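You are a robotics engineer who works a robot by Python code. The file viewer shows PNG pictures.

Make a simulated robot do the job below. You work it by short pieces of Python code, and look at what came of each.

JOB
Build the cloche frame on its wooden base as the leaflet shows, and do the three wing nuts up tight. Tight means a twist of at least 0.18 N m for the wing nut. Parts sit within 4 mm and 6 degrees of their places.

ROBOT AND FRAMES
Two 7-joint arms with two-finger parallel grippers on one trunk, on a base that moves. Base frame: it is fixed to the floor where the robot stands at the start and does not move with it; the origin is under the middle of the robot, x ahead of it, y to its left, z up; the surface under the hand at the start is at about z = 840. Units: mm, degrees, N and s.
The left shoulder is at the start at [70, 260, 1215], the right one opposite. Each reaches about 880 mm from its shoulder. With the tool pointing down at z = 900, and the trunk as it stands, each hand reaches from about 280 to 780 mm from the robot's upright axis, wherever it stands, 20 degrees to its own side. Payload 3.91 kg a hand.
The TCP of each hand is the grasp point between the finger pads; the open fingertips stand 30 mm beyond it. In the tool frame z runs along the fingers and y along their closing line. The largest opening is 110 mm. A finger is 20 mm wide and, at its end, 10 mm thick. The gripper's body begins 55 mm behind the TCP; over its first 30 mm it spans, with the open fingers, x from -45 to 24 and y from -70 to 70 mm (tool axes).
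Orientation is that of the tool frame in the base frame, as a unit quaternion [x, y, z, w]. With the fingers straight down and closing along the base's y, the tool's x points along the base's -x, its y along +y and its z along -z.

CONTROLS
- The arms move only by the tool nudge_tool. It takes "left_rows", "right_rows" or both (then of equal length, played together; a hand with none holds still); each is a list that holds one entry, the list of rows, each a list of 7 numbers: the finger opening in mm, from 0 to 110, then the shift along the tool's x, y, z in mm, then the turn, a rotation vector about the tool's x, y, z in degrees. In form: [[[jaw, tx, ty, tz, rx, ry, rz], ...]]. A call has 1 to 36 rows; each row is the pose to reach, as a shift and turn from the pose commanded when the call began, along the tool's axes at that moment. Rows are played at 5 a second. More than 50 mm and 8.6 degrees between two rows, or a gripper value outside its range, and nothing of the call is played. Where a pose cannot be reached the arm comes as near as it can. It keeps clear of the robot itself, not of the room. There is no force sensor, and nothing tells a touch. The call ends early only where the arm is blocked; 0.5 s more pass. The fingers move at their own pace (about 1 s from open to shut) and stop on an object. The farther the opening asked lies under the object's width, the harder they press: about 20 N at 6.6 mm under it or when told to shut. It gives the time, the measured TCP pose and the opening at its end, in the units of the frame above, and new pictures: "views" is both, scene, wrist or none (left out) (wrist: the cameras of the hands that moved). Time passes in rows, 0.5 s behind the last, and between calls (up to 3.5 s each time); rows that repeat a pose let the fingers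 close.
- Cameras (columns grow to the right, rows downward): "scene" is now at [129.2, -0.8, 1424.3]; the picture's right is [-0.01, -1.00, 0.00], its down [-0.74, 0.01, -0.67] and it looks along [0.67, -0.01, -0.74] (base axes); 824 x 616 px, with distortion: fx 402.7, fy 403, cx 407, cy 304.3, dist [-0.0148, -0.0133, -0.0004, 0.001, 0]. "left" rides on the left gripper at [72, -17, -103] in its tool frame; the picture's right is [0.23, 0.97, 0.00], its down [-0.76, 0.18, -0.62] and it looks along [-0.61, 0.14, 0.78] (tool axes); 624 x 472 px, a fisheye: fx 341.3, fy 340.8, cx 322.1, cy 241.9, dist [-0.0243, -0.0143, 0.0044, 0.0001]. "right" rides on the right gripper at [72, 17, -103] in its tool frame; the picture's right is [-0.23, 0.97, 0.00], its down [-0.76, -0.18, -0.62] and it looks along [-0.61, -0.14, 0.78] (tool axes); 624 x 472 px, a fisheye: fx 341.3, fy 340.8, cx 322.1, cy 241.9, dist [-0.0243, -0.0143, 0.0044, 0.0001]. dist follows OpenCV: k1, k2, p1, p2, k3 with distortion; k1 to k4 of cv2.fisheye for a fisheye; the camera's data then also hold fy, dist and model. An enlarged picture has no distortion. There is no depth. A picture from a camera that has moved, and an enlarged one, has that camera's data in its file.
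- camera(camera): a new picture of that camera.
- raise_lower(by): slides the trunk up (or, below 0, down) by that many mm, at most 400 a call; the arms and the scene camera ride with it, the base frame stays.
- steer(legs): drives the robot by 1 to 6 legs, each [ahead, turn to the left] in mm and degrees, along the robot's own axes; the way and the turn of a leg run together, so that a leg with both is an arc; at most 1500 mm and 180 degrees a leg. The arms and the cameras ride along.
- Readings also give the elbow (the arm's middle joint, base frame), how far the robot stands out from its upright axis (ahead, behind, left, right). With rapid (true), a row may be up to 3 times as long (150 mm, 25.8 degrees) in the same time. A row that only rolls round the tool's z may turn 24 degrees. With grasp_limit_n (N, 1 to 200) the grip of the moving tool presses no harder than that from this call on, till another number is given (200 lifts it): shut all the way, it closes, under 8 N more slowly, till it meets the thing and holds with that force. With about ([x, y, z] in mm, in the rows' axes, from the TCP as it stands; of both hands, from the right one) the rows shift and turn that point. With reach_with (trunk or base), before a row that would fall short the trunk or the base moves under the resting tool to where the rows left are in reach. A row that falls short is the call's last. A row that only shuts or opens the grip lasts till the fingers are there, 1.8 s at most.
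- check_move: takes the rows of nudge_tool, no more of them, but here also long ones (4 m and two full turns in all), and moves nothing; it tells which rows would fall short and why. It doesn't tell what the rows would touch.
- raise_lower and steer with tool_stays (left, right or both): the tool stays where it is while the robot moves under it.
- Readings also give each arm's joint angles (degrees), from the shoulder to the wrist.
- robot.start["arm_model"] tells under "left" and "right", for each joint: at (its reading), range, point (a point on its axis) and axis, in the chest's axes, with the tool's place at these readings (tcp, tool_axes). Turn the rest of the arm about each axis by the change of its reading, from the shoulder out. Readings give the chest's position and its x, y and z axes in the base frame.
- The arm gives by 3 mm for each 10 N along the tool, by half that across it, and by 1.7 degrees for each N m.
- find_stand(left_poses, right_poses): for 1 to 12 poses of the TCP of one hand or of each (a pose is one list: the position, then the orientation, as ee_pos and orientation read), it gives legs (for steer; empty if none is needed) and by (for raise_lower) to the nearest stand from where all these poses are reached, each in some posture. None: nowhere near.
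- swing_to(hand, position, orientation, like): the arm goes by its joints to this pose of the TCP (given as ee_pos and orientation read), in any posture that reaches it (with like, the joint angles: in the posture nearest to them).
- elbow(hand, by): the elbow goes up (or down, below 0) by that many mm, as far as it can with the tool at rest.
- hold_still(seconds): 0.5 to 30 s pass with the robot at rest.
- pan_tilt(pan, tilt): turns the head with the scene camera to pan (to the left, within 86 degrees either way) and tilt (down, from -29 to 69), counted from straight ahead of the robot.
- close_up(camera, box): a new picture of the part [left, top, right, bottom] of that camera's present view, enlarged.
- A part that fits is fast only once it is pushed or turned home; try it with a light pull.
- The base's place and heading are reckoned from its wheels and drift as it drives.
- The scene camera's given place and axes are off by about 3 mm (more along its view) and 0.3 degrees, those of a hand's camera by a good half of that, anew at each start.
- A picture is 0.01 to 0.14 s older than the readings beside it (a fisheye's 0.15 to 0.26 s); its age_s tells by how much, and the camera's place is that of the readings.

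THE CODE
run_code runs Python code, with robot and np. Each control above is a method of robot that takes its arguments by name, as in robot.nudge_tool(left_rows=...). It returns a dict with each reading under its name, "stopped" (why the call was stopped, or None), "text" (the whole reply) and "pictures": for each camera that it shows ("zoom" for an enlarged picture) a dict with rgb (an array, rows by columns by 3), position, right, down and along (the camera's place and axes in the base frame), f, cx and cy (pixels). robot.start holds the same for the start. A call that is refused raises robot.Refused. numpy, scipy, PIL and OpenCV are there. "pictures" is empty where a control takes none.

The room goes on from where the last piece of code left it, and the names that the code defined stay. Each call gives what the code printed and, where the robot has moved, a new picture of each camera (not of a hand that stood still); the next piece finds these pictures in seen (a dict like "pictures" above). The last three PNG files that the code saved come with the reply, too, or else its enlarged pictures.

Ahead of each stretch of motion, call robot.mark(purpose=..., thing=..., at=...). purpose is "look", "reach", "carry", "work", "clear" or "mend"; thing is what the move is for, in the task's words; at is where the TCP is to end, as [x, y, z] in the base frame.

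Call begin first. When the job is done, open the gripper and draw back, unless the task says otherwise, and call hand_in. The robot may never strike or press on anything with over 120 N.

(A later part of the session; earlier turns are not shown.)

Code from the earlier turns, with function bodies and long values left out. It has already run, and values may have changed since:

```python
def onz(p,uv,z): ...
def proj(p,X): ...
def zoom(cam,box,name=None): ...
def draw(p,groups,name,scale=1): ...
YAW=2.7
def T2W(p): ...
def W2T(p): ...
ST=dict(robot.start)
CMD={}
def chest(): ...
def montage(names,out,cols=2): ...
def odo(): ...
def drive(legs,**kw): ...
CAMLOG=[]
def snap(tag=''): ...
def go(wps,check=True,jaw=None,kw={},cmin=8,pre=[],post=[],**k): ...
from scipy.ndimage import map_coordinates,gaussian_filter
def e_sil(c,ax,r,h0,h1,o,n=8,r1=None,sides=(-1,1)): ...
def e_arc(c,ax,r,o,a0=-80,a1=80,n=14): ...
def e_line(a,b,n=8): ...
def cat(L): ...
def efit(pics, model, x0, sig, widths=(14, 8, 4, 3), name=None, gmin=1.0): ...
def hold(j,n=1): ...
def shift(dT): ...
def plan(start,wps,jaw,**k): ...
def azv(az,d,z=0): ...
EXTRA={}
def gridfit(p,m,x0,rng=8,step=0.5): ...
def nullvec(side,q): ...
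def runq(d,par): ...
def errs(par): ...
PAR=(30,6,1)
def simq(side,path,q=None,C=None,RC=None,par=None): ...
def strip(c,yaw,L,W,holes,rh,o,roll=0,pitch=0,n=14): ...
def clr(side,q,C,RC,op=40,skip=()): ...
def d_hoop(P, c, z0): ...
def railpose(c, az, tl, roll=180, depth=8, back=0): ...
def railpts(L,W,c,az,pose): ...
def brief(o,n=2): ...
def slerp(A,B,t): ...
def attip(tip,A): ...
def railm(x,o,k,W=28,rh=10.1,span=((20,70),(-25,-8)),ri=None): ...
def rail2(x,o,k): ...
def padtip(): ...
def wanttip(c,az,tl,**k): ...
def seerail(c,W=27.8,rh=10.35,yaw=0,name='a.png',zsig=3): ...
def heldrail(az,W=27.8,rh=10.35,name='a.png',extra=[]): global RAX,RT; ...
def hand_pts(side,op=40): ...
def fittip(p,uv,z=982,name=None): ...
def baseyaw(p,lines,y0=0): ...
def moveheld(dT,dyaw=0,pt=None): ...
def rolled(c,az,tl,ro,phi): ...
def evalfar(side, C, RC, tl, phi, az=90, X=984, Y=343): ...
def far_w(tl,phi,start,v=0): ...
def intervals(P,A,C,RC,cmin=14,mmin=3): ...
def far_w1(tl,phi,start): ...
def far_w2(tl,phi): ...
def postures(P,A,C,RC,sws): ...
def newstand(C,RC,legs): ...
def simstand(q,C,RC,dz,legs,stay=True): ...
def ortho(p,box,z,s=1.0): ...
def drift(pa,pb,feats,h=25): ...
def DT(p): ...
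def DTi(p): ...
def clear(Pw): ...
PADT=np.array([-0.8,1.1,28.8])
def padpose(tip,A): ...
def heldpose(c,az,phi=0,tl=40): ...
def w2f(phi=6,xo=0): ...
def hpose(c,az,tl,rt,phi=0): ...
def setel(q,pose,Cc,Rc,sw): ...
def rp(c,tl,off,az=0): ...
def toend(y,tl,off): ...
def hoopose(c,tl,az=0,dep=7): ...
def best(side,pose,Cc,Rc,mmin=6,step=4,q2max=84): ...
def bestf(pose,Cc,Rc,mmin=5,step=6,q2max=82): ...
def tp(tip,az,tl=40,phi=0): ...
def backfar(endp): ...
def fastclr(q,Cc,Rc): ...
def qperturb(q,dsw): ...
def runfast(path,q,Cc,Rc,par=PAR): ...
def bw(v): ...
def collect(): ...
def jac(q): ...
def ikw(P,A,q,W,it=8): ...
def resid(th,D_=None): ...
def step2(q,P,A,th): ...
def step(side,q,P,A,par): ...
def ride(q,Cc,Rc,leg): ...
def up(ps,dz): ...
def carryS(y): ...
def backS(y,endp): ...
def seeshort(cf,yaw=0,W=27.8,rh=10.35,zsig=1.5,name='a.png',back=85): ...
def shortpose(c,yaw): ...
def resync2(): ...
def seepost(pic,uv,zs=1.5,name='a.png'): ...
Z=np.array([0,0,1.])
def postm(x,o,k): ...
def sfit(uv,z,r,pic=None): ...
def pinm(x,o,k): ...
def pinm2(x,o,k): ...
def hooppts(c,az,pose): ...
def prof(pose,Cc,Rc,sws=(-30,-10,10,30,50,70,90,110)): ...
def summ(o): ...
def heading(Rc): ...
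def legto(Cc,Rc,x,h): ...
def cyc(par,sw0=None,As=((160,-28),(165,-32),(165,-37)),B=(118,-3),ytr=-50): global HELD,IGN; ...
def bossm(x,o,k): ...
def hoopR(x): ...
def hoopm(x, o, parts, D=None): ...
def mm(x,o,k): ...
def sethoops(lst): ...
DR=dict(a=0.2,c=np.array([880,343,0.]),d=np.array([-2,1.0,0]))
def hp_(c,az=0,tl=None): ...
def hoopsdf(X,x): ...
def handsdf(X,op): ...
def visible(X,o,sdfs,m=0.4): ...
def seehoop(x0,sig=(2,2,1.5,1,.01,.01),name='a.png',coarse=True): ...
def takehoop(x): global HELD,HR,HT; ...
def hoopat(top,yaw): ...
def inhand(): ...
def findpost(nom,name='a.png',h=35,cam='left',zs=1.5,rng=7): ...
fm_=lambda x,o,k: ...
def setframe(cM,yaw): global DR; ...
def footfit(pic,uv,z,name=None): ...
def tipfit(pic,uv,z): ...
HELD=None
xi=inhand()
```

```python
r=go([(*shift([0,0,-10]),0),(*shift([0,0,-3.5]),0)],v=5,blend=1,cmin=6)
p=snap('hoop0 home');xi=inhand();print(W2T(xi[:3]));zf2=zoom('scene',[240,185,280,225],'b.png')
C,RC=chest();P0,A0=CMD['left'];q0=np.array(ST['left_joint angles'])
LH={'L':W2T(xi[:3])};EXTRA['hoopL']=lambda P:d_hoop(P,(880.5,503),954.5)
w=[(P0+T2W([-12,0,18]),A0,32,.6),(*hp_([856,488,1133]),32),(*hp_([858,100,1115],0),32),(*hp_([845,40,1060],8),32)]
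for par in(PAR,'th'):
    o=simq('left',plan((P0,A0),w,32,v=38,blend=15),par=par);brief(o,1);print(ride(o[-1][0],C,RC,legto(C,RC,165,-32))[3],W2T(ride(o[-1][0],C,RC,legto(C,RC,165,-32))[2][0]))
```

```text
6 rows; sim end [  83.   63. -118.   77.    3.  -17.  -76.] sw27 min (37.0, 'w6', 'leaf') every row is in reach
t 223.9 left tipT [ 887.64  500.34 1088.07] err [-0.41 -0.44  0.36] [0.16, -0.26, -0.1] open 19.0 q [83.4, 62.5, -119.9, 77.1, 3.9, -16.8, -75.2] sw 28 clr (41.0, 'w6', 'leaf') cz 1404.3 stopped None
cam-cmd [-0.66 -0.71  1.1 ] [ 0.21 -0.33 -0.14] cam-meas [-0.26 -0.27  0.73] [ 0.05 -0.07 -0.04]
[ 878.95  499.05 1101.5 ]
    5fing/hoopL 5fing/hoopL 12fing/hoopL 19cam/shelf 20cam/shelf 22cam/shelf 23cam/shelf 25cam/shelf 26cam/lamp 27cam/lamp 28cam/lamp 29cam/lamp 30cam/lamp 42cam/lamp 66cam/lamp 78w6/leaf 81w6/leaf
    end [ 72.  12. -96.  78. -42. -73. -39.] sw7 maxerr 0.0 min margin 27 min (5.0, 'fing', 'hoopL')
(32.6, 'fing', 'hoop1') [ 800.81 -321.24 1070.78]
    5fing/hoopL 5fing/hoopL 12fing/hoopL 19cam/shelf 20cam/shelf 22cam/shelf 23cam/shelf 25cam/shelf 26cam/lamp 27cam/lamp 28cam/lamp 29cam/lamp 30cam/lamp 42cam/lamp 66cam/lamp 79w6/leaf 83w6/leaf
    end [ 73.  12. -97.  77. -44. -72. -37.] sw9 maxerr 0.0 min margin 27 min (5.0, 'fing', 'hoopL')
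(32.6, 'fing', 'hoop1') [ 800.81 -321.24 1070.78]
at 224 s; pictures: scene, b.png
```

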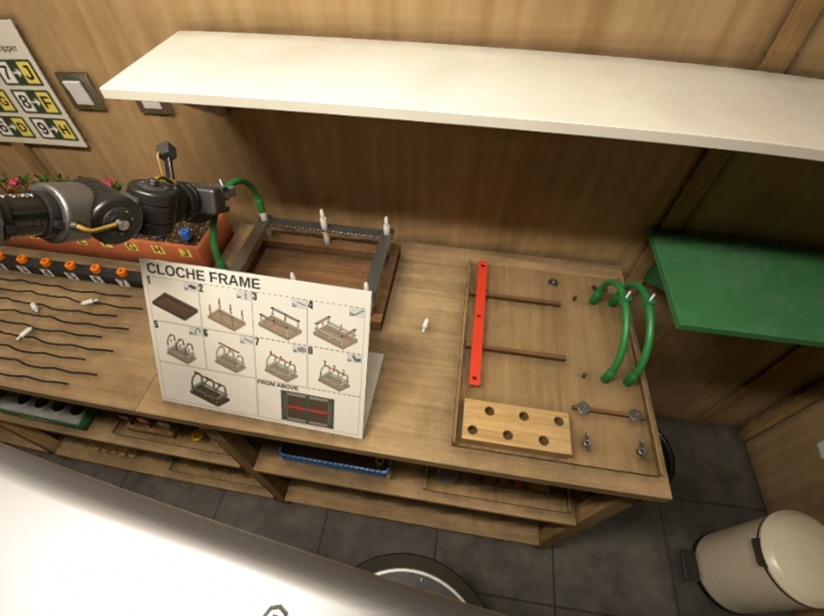

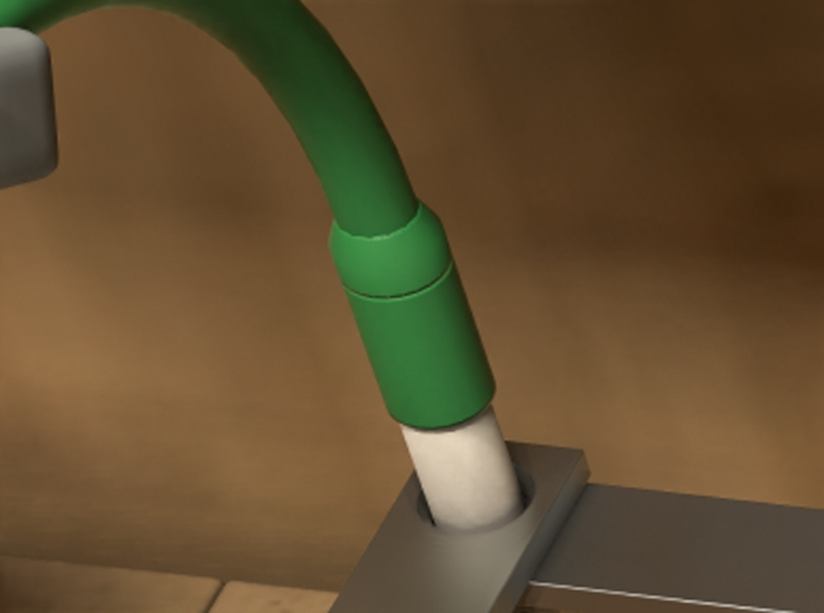

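```python
robot.mark(purpose='clear',thing='first hoop',at=w[-1][0].round().tolist())
r=go(w,v=38,blend=15,jaw=32,pre=hold(32),cmin=3)
zl=zoom('scene',[195,160,285,250],'a.png');ZL_HOOP=zl
REFS=robot.camera(camera='scene')['pictures']['scene']
C,RC=chest();lg=legto(C,RC,165,-32);Cb,Rb,ps,m=ride(np.array(ST['left_joint angles']),C,RC,lg);print(lg,m,W2T(ps[0]))
assert m[0]>25
robot.mark(purpose='reach',thing='second hoop',at=hp_([805,-330,986])[0].round().tolist())
r=drive([[round(float(lg[0])),round(float(lg[1]),1)]]);resync2();p=snap('over hoop1')
```

```text
18 rows; sim end [ 72.  12. -96.  78. -42. -73. -40.] sw7 min (5.0, 'fing', 'hoopL') every row is in reach
t 228.2 left tipT [ 851.67   40.19 1056.46] err [-1.48 -2.07  0.32] [-0.09, 0.19, 0.04] open 31.7 q [71.0, 12.2, -95.3, 77.7, -39.8, -73.3, -41.4] sw 6 clr (83.2, 'w6', 'leaf') cz 1408.4 stopped None
[np.float64(49.231251753341276), np.float64(-28.59450952005063)] (33.5, 'fing', 'hoop1') [ 800.13 -322.94 1071.64]
t 230.5 left tipT [ 825.74 -322.85 1057.31] err [-2.49 -4.82  1.12] [0.07, 0.08, -0.23] open 31.7 q [71.0, 12.3, -95.3, 77.8, -39.9, -73.3, -41.4] sw 6 clr (31.8, 'fing', 'hoop1') cz 1407.8 stopped None
t 230.5 right tipT [ 220.84 -634.81 1127.4 ] err [-3.54 -1.46  0.3 ] [-0.06, -0.1, -0.09] open 110.1 q [127.6, 69.1, -137.5, 116.8, -73.9, 6.1, 133.2] sw 30 clr (453.1, 'body', 'table') cz 1407.8 stopped None
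None [163.6, 3.3, -31.3] [162.1, -1.5, 1407.8] [[0.854, -0.5202, -0.0002], [0.5202, 0.854, 0.0009], [-0.0003, -0.0009, 1.0]]
resync by [-3.02 -5.02  1.49]
cam-cmd [-0.53 -0.19  0.37] [0.04 0.01 0.01] cam-meas [-1.06 -0.39  0.74] [0.09 0.02 0.02]
at 230 s; pictures: scene, right, left, a.png
```

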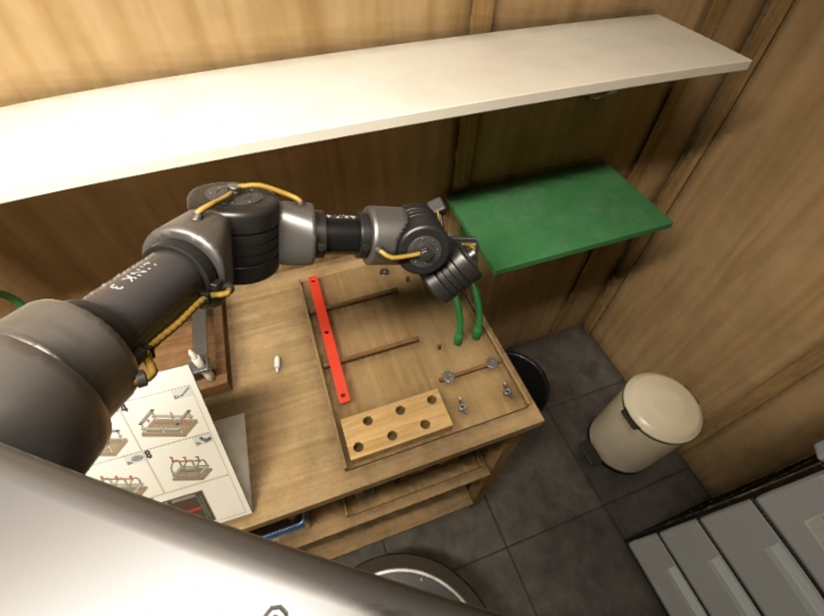

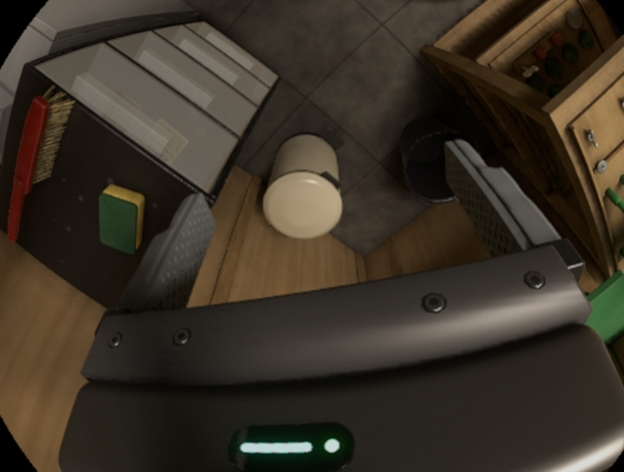

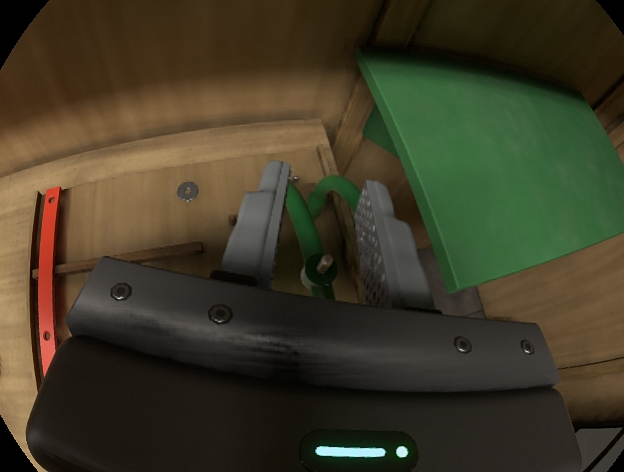

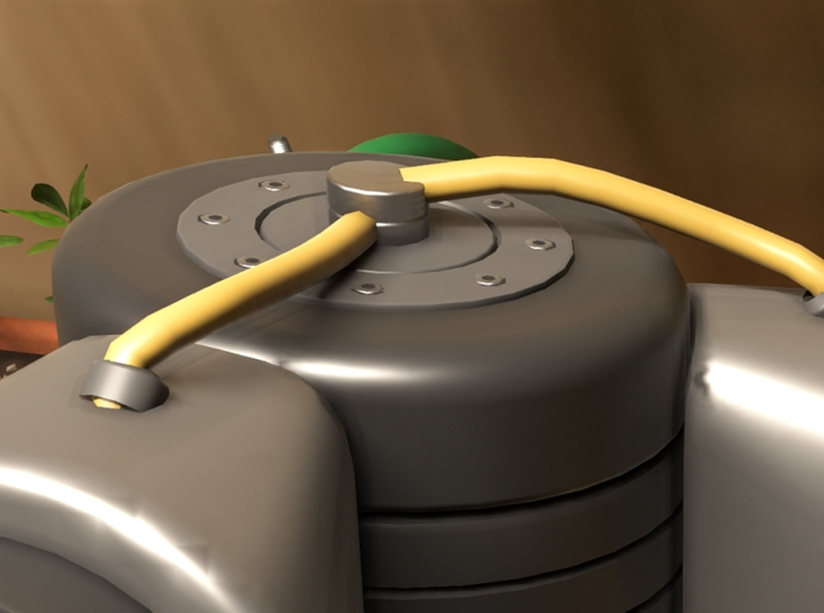

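```python
print('L stud tip (scene)',W2T(onz(ZL_HOOP,[277,141],1121.5)),W2T(onz(ZL_HOOP,[277,141],1119)))
b=W2T(onz(p,[321,268],996.5));print(b)
xh=seehoop([*T2W(b),YAW,0,0])
```

```text
L stud tip (scene) [ 880.11  505.22 1121.5 ] [ 883.36  507.72 1119.  ]
[ 803.95 -330.15  996.5 ]
  fit n 56 med 0.28 inl 0.79 sd [0.07 0.06 0.25 0.05 0.01 0.01]
  fit n 55 med 0.24 inl 0.82 sd [0.07 0.06 0.25 0.05 0.01 0.01]
boss top [ 802.98 -330.14  997.01] yaw 0.02 roll 0.00 pitch 0.00 feet [ 907.98 -330.1   849.01] [ 697.98 -330.17  849.01]
at 230 s; pictures: f0.png, f1.png, a.png
```

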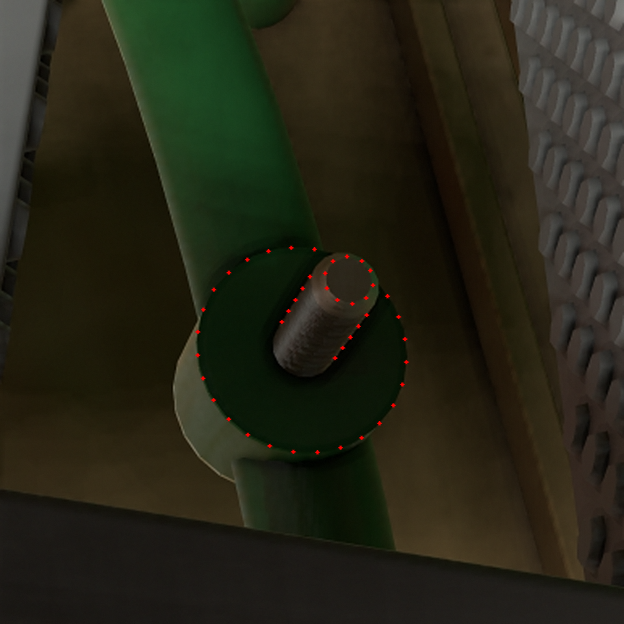

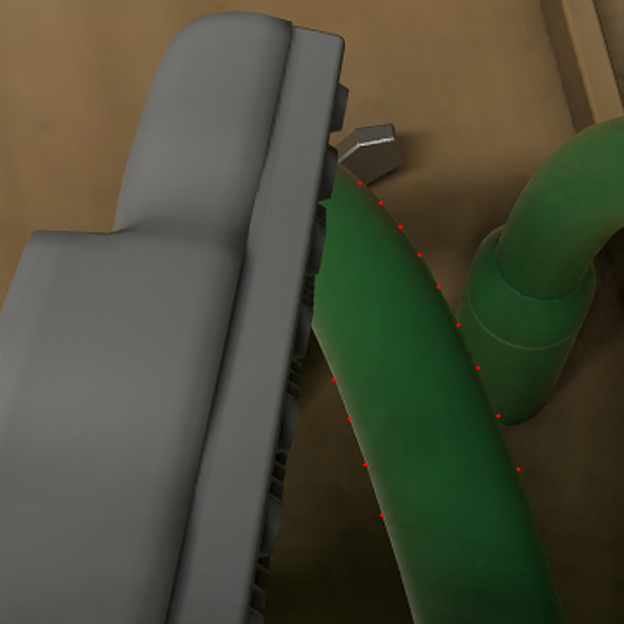

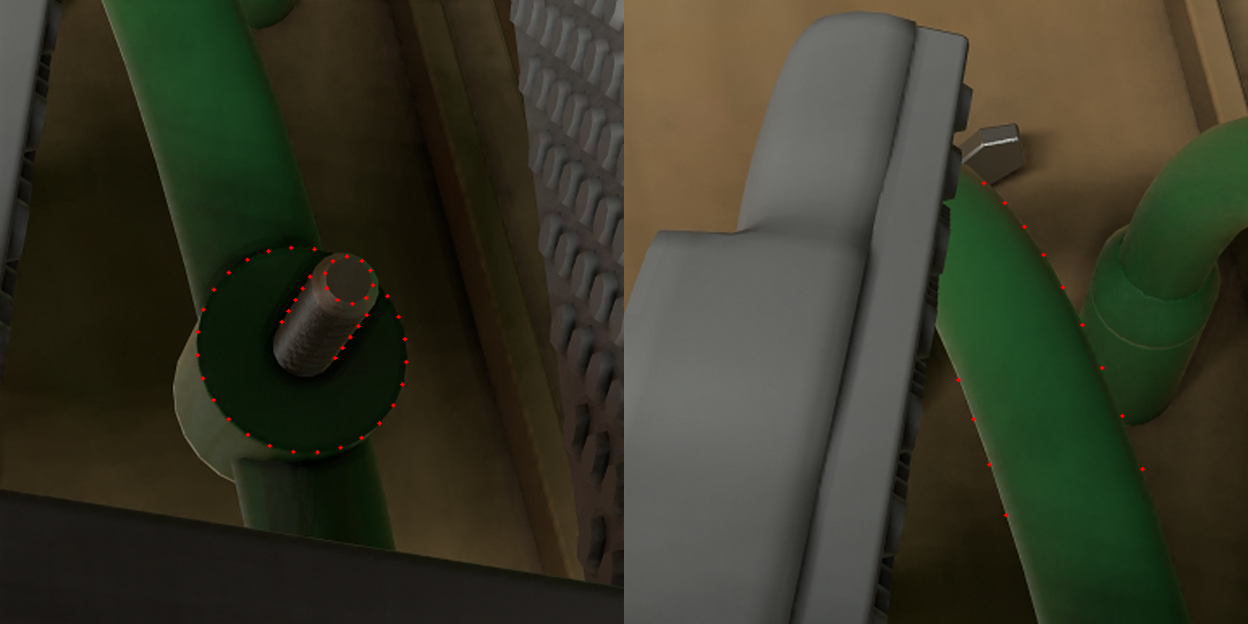

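```python
def camoff():return W2T(CAMLOG[-1][1]-CAMLOG[-1][3])
def gotoboss(xh,k):
    c_=W2T(xh[:3])-[0,0,10]-camoff();sethoops({**{'hoop%d'%j:(DTi(c_+[0,-45.3*(j-k),0])[:2],c_[2]-138) for j in range(k,3)},**PLACED})
    pk=hp_(c_,xh[3]-YAW);w=[(*up(pk,42),32),(*up(pk,6),32,.7),(*pk,32,.15)]
    for par in(PAR,'th'):o=simq('left',plan(CMD['left'],w,32,v=22,blend=12),par=par);brief(o,1)
    go(w,v=22,blend=12,jaw=32,cmin=2);snap('astride hoop%d'%k);x=seehoop(xh);P,A=CAMLOG[-1][1:3];d=W2T(x[:3]-[0,0,10]-(P+A@(PADT-[0,0,8])));print('boss centre - pad point',d);return x,d
PLACED={'hoopL':((880.5,503),954.5)};HELD=None
xh,d=gotoboss(xh,1)
```

```text
30fing/hoop1 23fing/hoop1 15fing/hoop1 11fing/hoop1 11fing/hoop1 4fing/hoop1 4fing/hoop1 4fing/hoop1 4fing/hoop1 4fing/hoop1
    end [ 62.  -3. -91.  49. -34. -80. -40.] sw0 maxerr 0.0 min margin 20 min (4.2, 'fing', 'hoop1')
    30fing/hoop1 23fing/hoop1 15fing/hoop1 11fing/hoop1 11fing/hoop1 4fing/hoop1 4fing/hoop1 4fing/hoop1 4fing/hoop1 4fing/hoop1
    end [ 62.  -3. -91.  49. -33. -80. -41.] sw0 maxerr 0.0 min margin 20 min (4.2, 'fing', 'hoop1')
10 rows; sim end [ 62.  -3. -91.  49. -34. -80. -40.] sw0 min (4.2, 'fing', 'hoop1') every row is in reach
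t 232.8 left tipT [ 811.96 -328.4   981.69] err [ 0.    0.47 -1.22] [-0.13, -0.09, -0.0] open 31.7 q [61.8, -3.7, -91.8, 48.4, -34.2, -79.6, -39.3] sw 1 clr (2.7, 'fing', 'hoop1') cz 1409.8 stopped None
cam-cmd [-0.07  1.18 -1.73] [-0.21  0.07 -0.02] cam-meas [-0.07  0.71 -0.51] [-0.08  0.16 -0.01]
  fit n 82 med 0.61 inl 0.72 sd [0.09 0.02 0.13 0.02 0.01 0.01]
  fit n 78 med 0.50 inl 0.85 sd [0.09 0.02 0.14 0.02 0.01 0.01]
boss top [ 804.43 -329.51  993.33] yaw -0.08 roll -0.01 pitch -0.01 feet [ 909.46 -329.69  845.35] [ 699.46 -329.39  845.31]
boss centre - pad point [ 1.   -0.7  -1.56]
at 233 s; pictures: scene, left, f0.png, f1.png, a.png
```

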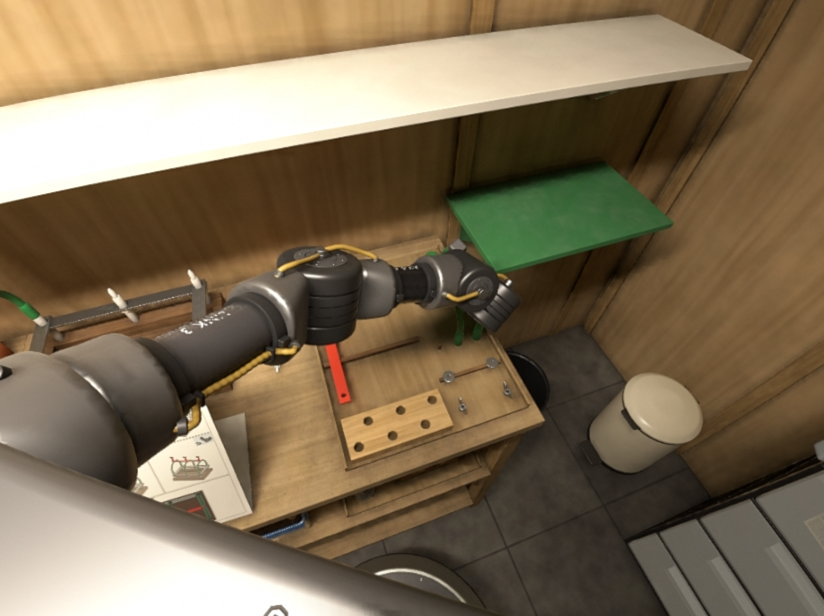

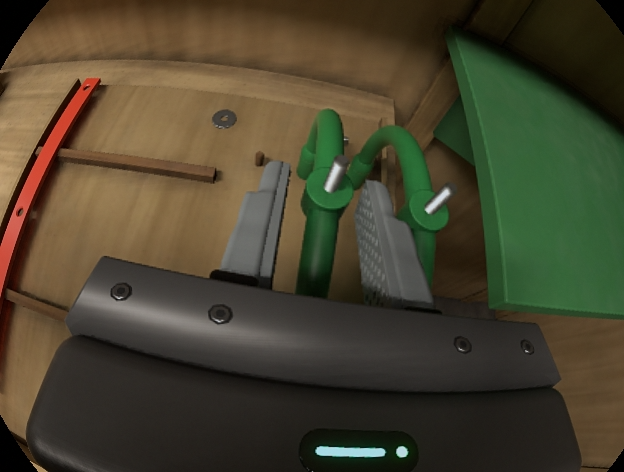

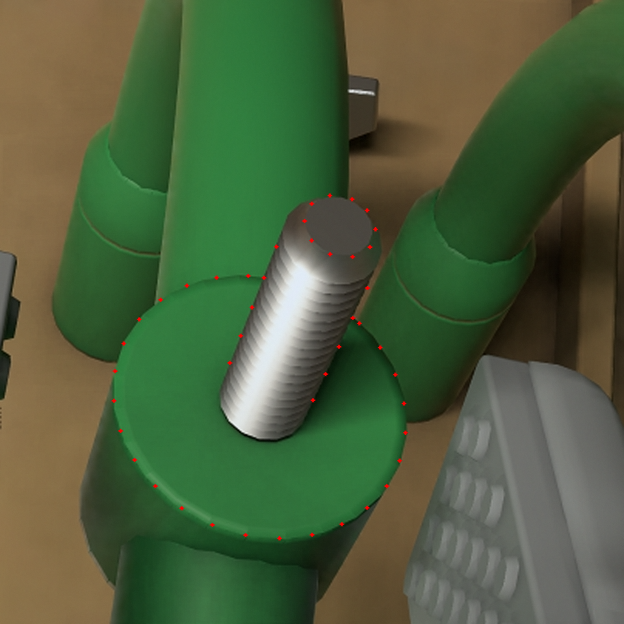

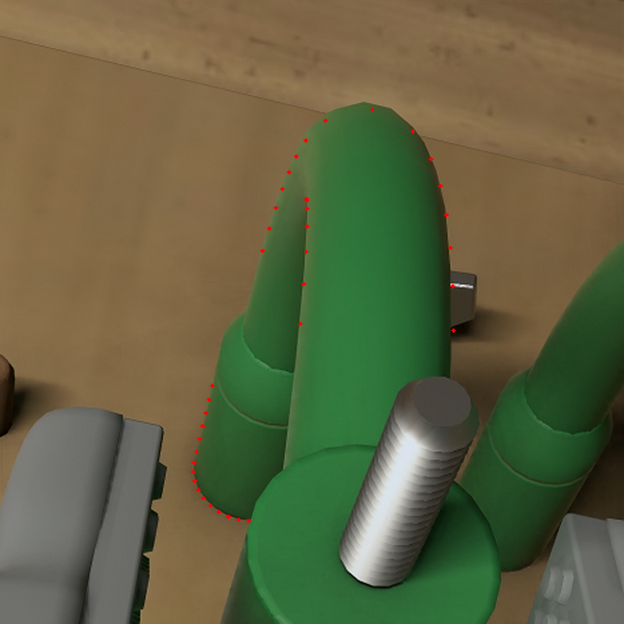

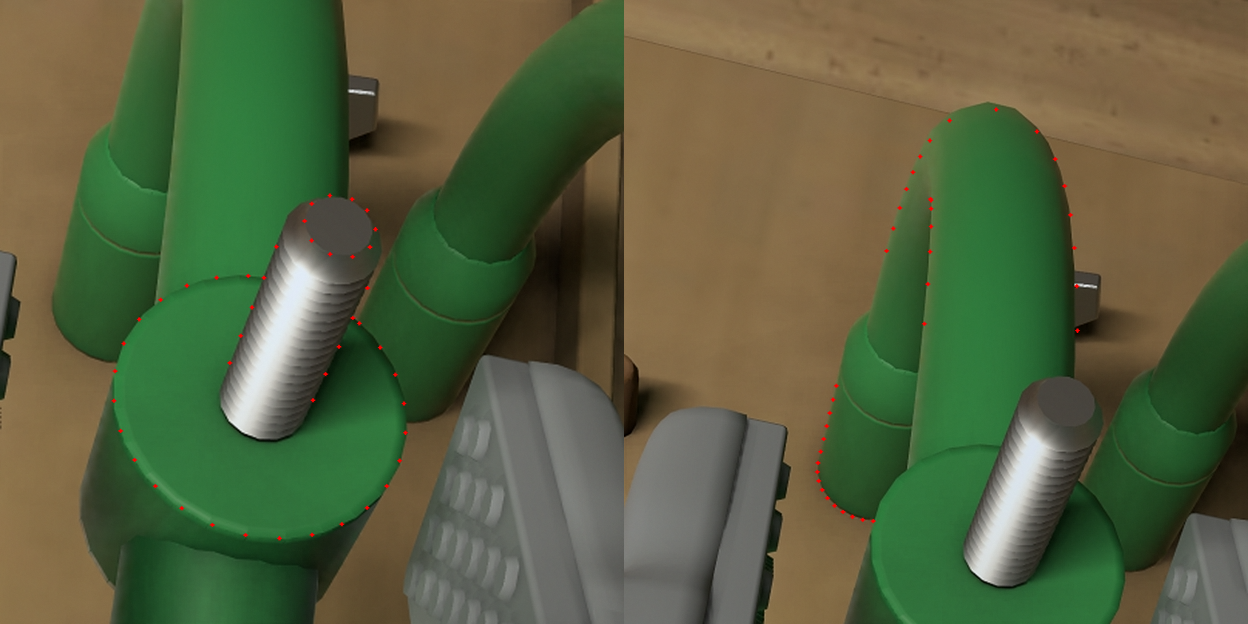

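```python
def liftandarc(k,name,ytarget,xh,d):
    global lg
    go([(*shift([d[0],d[1],d[2]+0.7]),32)],v=7,cmin=0,post=[0],n=1)
    snap('gripped');xh=seehoop(xh,sig=(2,2,1.5,1,.5,.3),name='b.png');takehoop(xh);del EXTRA['hoop%d'%k]
    robot.mark(purpose='carry',thing=name,at=hoopat([877,ytarget,1102],0)[0].round().tolist())
    t=W2T(xh[:3]);go([(*shift([0,0,27]),0,.6),(*hoopat([t[0]+17,t[1]+15,1052],-5),0)],v=25,cmin=4)
    C,RC=chest();lg=legto(C,RC,118,-3);Cb,Rb,ps,m=ride(np.array(ST['left_joint angles']),C,RC,lg);print(lg,m,W2T(ps[0]))
    assert m[0]>25
    drive([[round(float(lg[0])),round(float(lg[1]),1)]]);resync2();snap('after arc');x=seehoop(inhand(),sig=(1,1,1,1,.5,.3),coarse=False,name='b.png');print(W2T(inhand()[:3]),inhand()[3:]-[YAW,0,0]);return x
x=liftandarc(1,'second hoop',341,xh,d)
fr=findpost([981,181,980],'f0.png');fm=findpost([982,341,980],'f2.png',30);montage(['f0.png','f2.png'],'a.png')
```

```text
2 rows; sim end [ 62.  -4. -92.  47. -33. -79. -40.] sw2 min (0.1, 'fing', 'hoop1') every row is in reach
t 233.6 left tipT [ 813.74 -328.94  981.29] err [ 0.77  0.59 -0.76] [-0.03, -0.08, 0.05] open 19.0 q [61.8, -4.0, -91.9, 47.8, -34.0, -79.3, -39.4] sw 2 clr (0.0, 'fing', 'hoop1') cz 1409.8 stopped None
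cam-cmd [-0.44  1.22  0.26] [ 0.01 -0.02 -0.08] cam-meas [-1.22  0.63  1.02] [ 0.04  0.07 -0.13]
  fit n 62 med 0.32 inl 0.90 sd [0.08 0.02 0.11 0.05 0.06 0.04]
  fit n 64 med 0.28 inl 0.91 sd [0.08 0.02 0.12 0.05 0.05 0.04]
boss top [ 803.98 -329.38  995.42] yaw 0.18 roll -0.55 pitch -0.48 feet [ 910.21 -330.47  848.31] [ 700.22 -331.12  846.56]
6 rows; sim end [ 64.   5. -85.  64. -43. -83. -41.] sw-4 min (11.9, 'fing', 'hoop2') every row is in reach
t 235.2 left tipT [ 829.85 -313.37 1038.42] err [ 0.31  0.74 -0.41] [-0.16, 0.1, -0.16] open 19.0 q [64.4, 5.2, -84.7, 65.0, -43.4, -83.6, -40.1] sw -4 clr (40.0, 'held', 'hoop2') cz 1409.8 stopped None
[np.float64(-46.052913408941606), np.float64(28.34401310662167)] (68.2, 'elb', 'leaf') [ 826.74   44.91 1054.36]
t 237.2 left tipT [ 852.87   50.77 1038.96] err [-3.05  3.21  0.19] [-0.2, 0.15, 0.04] open 19.0 q [64.4, 5.2, -84.7, 64.9, -43.4, -83.5, -40.1] sw -4 clr (75.9, 'fore', 'leaf') cz 1410.3 stopped None
t 237.2 right tipT [ 467.13 -519.12 1126.9 ] err [-2.5  -2.04 -0.2 ] [0.11, -0.23, 0.22] open 110.1 q [127.6, 69.2, -137.4, 116.8, -74.1, 6.0, 133.2] sw 30 clr (275.0, 'w6', 'shelf') cz 1410.3 stopped None
None [121.8, 16.6, -3.5] [119.6, 11.3, 1410.3] [[0.9984, -0.056, -0.0002], [0.056, 0.9984, 0.0012], [0.0001, -0.0013, 1.0]]
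resync by [-3.29  3.5  -0.44]
cam-cmd [-0.23  0.29 -0.62] [ 0.03 -0.03  0.1 ] cam-meas [-0.46  0.58 -1.25] [ 0.06 -0.05  0.21]
  fit n 65 med 0.40 inl 0.86 sd [0.08 0.02 0.11 0.06 0.07 0.04]
  fit n 64 med 0.32 inl 0.92 sd [0.08 0.02 0.12 0.05 0.06 0.04]
boss top [ 845.     47.1  1050.87] yaw 23.03 roll 0.01 pitch -0.35 feet [942.45  88.57 903.51] [749.19   6.4  902.23]
[ 845.     47.11 1050.9 ] [23.04 -0.09  0.14]
  fit n 36 med 0.33 inl 0.92 sd [0.49 0.36 0.5 ]
post [982.9  174.84 980.63]
  fit n 38 med 0.22 inl 0.82 sd [0.5  0.78 0.51]
post [984.43 334.74 980.09]
at 237 s; pictures: scene, right, left, f0.png, f2.png, a.png
```

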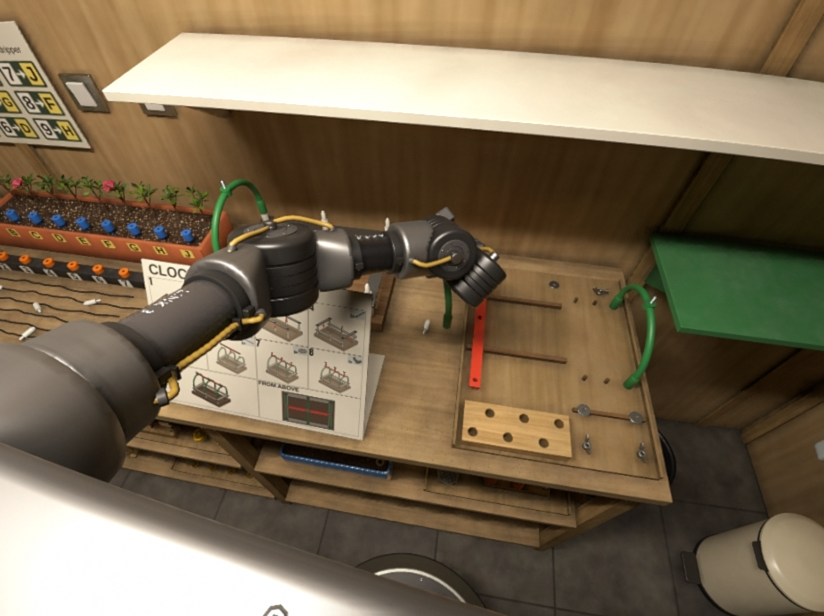

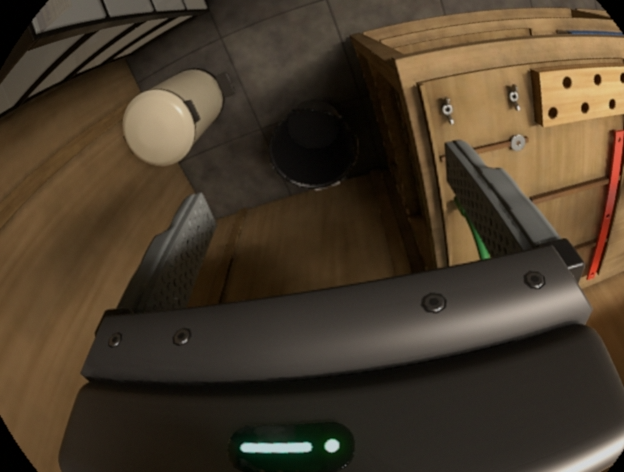

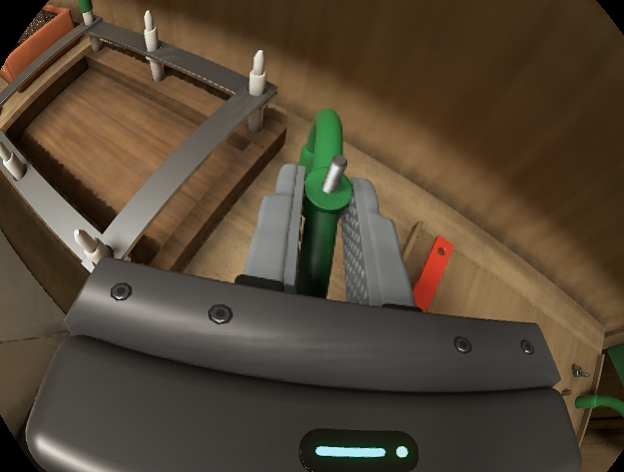

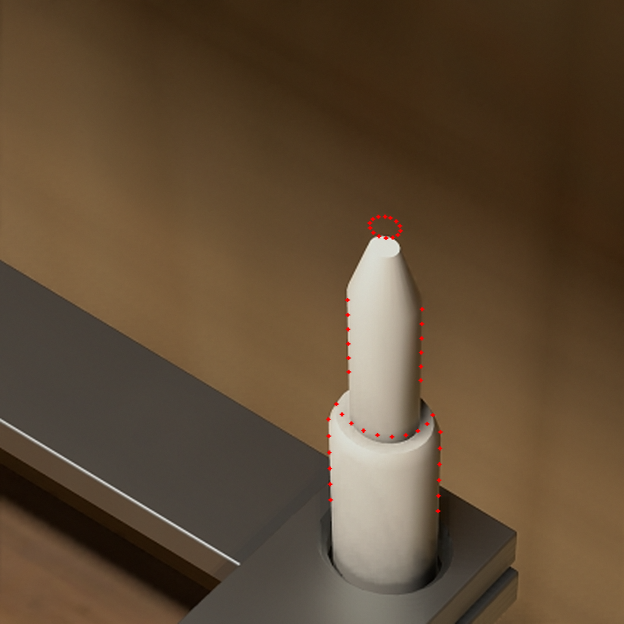

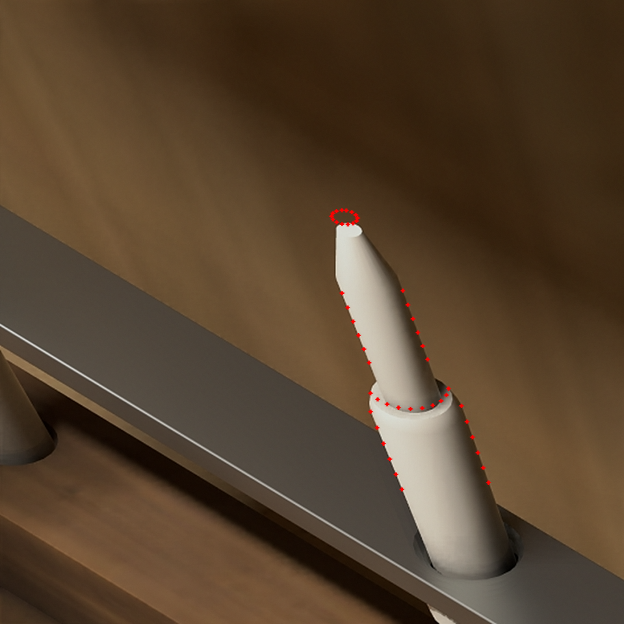

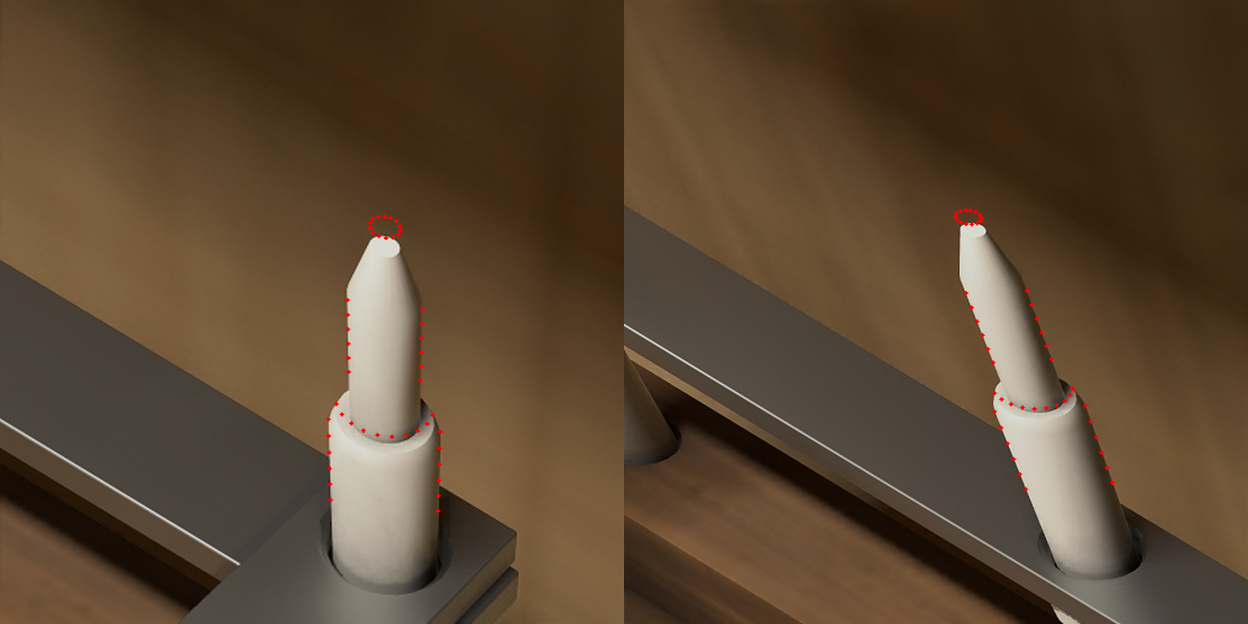

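```python
def gscore(p,XT,im=None):
    X,T=XT;uv=proj(p,X);t=proj(p,X+T*.1)-uv;t/=np.linalg.norm(t,axis=1)[:,None];n=np.c_[-t[:,1],t[:,0]]*1.5
    f=lambda Q:np.stack([map_coordinates(im[...,c],[Q[:,1],Q[:,0]],order=1,mode='nearest') for c in range(3)],-1)
    return np.sqrt(np.linalg.norm(f(uv+n)-f(uv-n),axis=1)).mean()
def findpost(nom,name='a.png',h=35,cam='left',zs=1.5,rng=8):
    p=CAMLOG[-1][-1];u=proj(p,T2W(np.array(nom)-[0,0,20]));z_=zoom(cam,[max(0,u[0]-h),max(0,u[1]-h),u[0]+h,u[1]+h]);im=gaussian_filter(np.sqrt(z_['rgb'].astype(float))*16,(1.3,1.3,0));o=np.array(z_['position'])
    c_=[gridfit(z_,postm,T2W(np.array(nom)+[0,0,dz]),rng,.33) for dz in(-4,-2,0,2,4)];x0=max(c_,key=lambda x:gscore(z_,postm(x,o,0),im))
    x=efit([z_],postm,x0,[3,3,zs],widths=(6,4,3),name=name);print('post',W2T(x));return W2T(x)
fr=findpost([982,176,979],'f0.png');fm=findpost([983,336,979],'f2.png',30);montage(['f0.png','f2.png'],'a.png')
v=fm-fr;yw=np.degrees(np.arctan2(v[1],v[0]))-90;cM=fm-azv(yw,105)-camoff();print(yw,cM);setframe(cM,yw)
P,A=CAMLOG[-1][1:3];HR=A.T@hoopR([0,0,0,x[3],x[4],0.1])
zt=cM[2]+148
w=[(*hoopat([864,80,zt+3],6),0),(*hoopat([cM[0]-4,145,zt+11],0),0),(*hoopat([cM[0]-.5,cM[1]-63,zt+10],yw),0),(*hoopat([cM[0]-.5,cM[1]-55,zt+9],yw),0,.12)]
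for par in(PAR,'th'):o=simq('left',plan(CMD['left'],w,0,v=34),par=par);brief(o,1)
```

```text
fit n 45 med 0.26 inl 0.98 sd [0.35 0.26 0.34]
post [982.35 174.58 978.43]
  fit n 45 med 0.19 inl 0.98 sd [0.37 0.58 0.37]
post [984.62 335.01 978.08]
-0.8123474660851144 [879.86 336.21 978.7 ]
    79fore/leaf 73cam/lamp 45cam/lamp 25cam/lamp 16cam/lamp 9held/postFR 4held/postFR 12cam/lamp 13cam/lamp 13cam/lamp 13cam/lamp 14cam/lamp 14cam/lamp
    end [  86.   48. -112.   95.  -13.  -46.  -64.] sw21 maxerr 0.0 min margin 30 min (4.2, 'held', 'postFR')
    80fore/leaf 73cam/lamp 45cam/lamp 25cam/lamp 16cam/lamp 9held/postFR 4held/postFR 12cam/lamp 13cam/lamp 13cam/lamp 13cam/lamp 14cam/lamp 14cam/lamp
    end [  87.   47. -114.   95.  -12.  -46.  -63.] sw22 maxerr 0.0 min margin 30 min (4.2, 'held', 'postFR')
at 237 s; pictures: f0.png, f2.png, a.png
```

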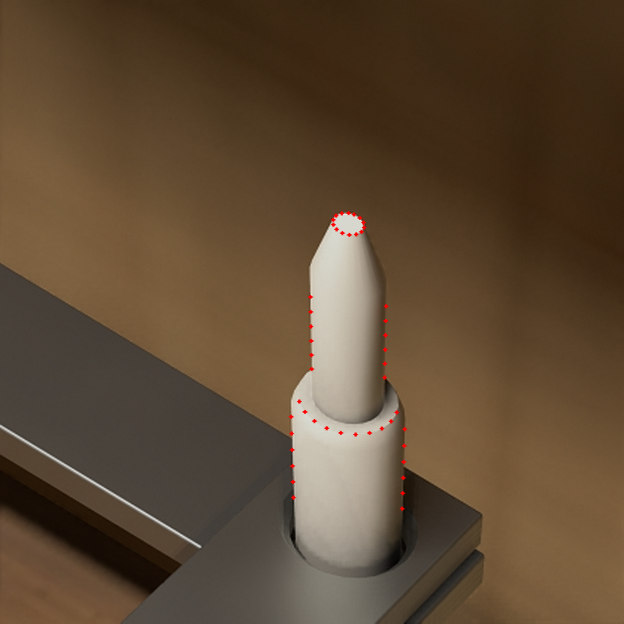

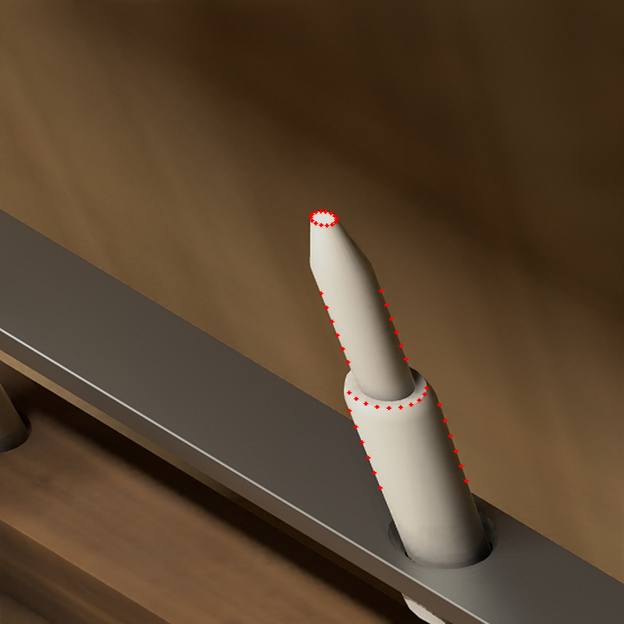

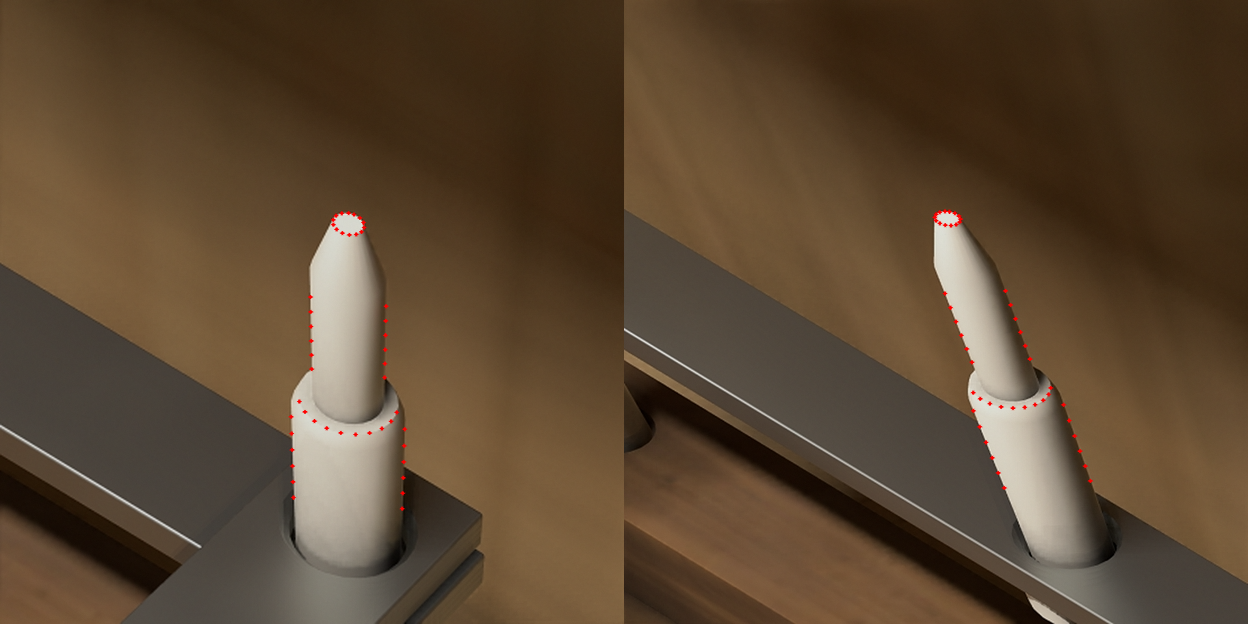

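```python
def scenecheck(xi,tipf):
    # offsets pin tip - socket, seen by the scene camera
    R=hoopR(xi);S_=robot.camera(camera='scene')['pictures']['scene'];out=[];yw_=DR['a']-0.5
    for k,(s,tp_) in enumerate(((1,tipf),(-1,tipf-azv(yw_,210)))):
        f=W2T(xi[:3]+R@[s*105,0,-148]);u=proj(S_,T2W((f+tp_)/2+[0,4,4]));z_=zoom('scene',[u[0]-24,u[1]-20,u[0]+24,u[1]+20]);so=np.array([0,4.,0])
        m=lambda x,o,k:cat([e_arc(x[:3],Z,2,o,100,260,8),e_sil(x[:3],Z,5,-16,-10,o,4),e_line(x[:3]+2*np.cross(Z,o-x[:3])/np.linalg.norm(np.cross(Z,o-x[:3])),x[:3]-8*Z+5*np.cross(Z,o-x[:3])/np.linalg.norm(np.cross(Z,o-x[:3])),4),e_line(x[:3]-2*np.cross(Z,o-x[:3])/np.linalg.norm(np.cross(Z,o-x[:3])),x[:3]-8*Z-5*np.cross(Z,o-x[:3])/np.linalg.norm(np.cross(Z,o-x[:3])),4)])
        t=efit([z_],m,gridfit(z_,m,T2W(tp_+so),6,.25),[2,2,.01],widths=(4,3));ff=efit([z_],fm_,gridfit(z_,fm_,T2W(f+so),6,.33),[3,3,.01],widths=(6,4,3));o=np.array(z_['position'])
        draw(z_,[m(t,o,0)[0],fm_(ff,o,0)[0]],'f%d.png'%k);out.append(W2T(t-ff))
    montage(['f0.png','f1.png'],'b.png');return out
r=go(w,v=34,cmin=3)
p=snap('hoop1 short of pins');xi=inhand();fm=findpost(cM+azv(yw,105),'a.png',32);R=hoopR(xi);ff=W2T(xi[:3]+R@[105,0,-148]);print('hand',fm-ff,xi[3:]-[YAW,0,0])
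print('scene',scenecheck(xi,fm))
```

```text
13 rows; sim end [  86.   48. -112.   95.  -13.  -46.  -64.] sw21 min (4.2, 'held', 'postFR') every row is in reach
t 240.2 left tipT [ 888.39  283.49 1122.5 ] err [ 0.47  1.35 -0.13] [-0.05, -0.12, -0.09] open 19.0 q [84.8, 48.1, -110.3, 95.0, -13.7, -46.7, -65.1] sw 19 clr (14.8, 'cam', 'lamp') cz 1407.5 stopped None
cam-cmd [ 0.66  2.59 -1.06] [ 0.04 -0.03 -0.04] cam-meas [ 0.2   1.24 -0.93] [0.08 0.09 0.05]
  fit n 46 med 0.35 inl 0.93 sd [0.41 0.11 0.66]
post [985.15 337.86 976.8 ]
hand [ 0.05 55.53 -9.92] [-0.85  0.04 -0.03]
  fit n 14 med 0.27 inl 0.71 sd [0.13 0.08 0.01]
  fit n 28 med 0.53 inl 0.71 sd [0.08 0.05 0.01]
  fit n 23 med 0.46 inl 0.74 sd [0.07 0.05 0.01]
  fit n 28 med 0.59 inl 0.71 sd [0.05 0.04 0.01]
scene [array([-9.53, 51.73, -9.92]), array([-0.01, 55.9 , -9.8 ])]
at 240 s; pictures: scene, left, f0.png, f1.png, b.png
```

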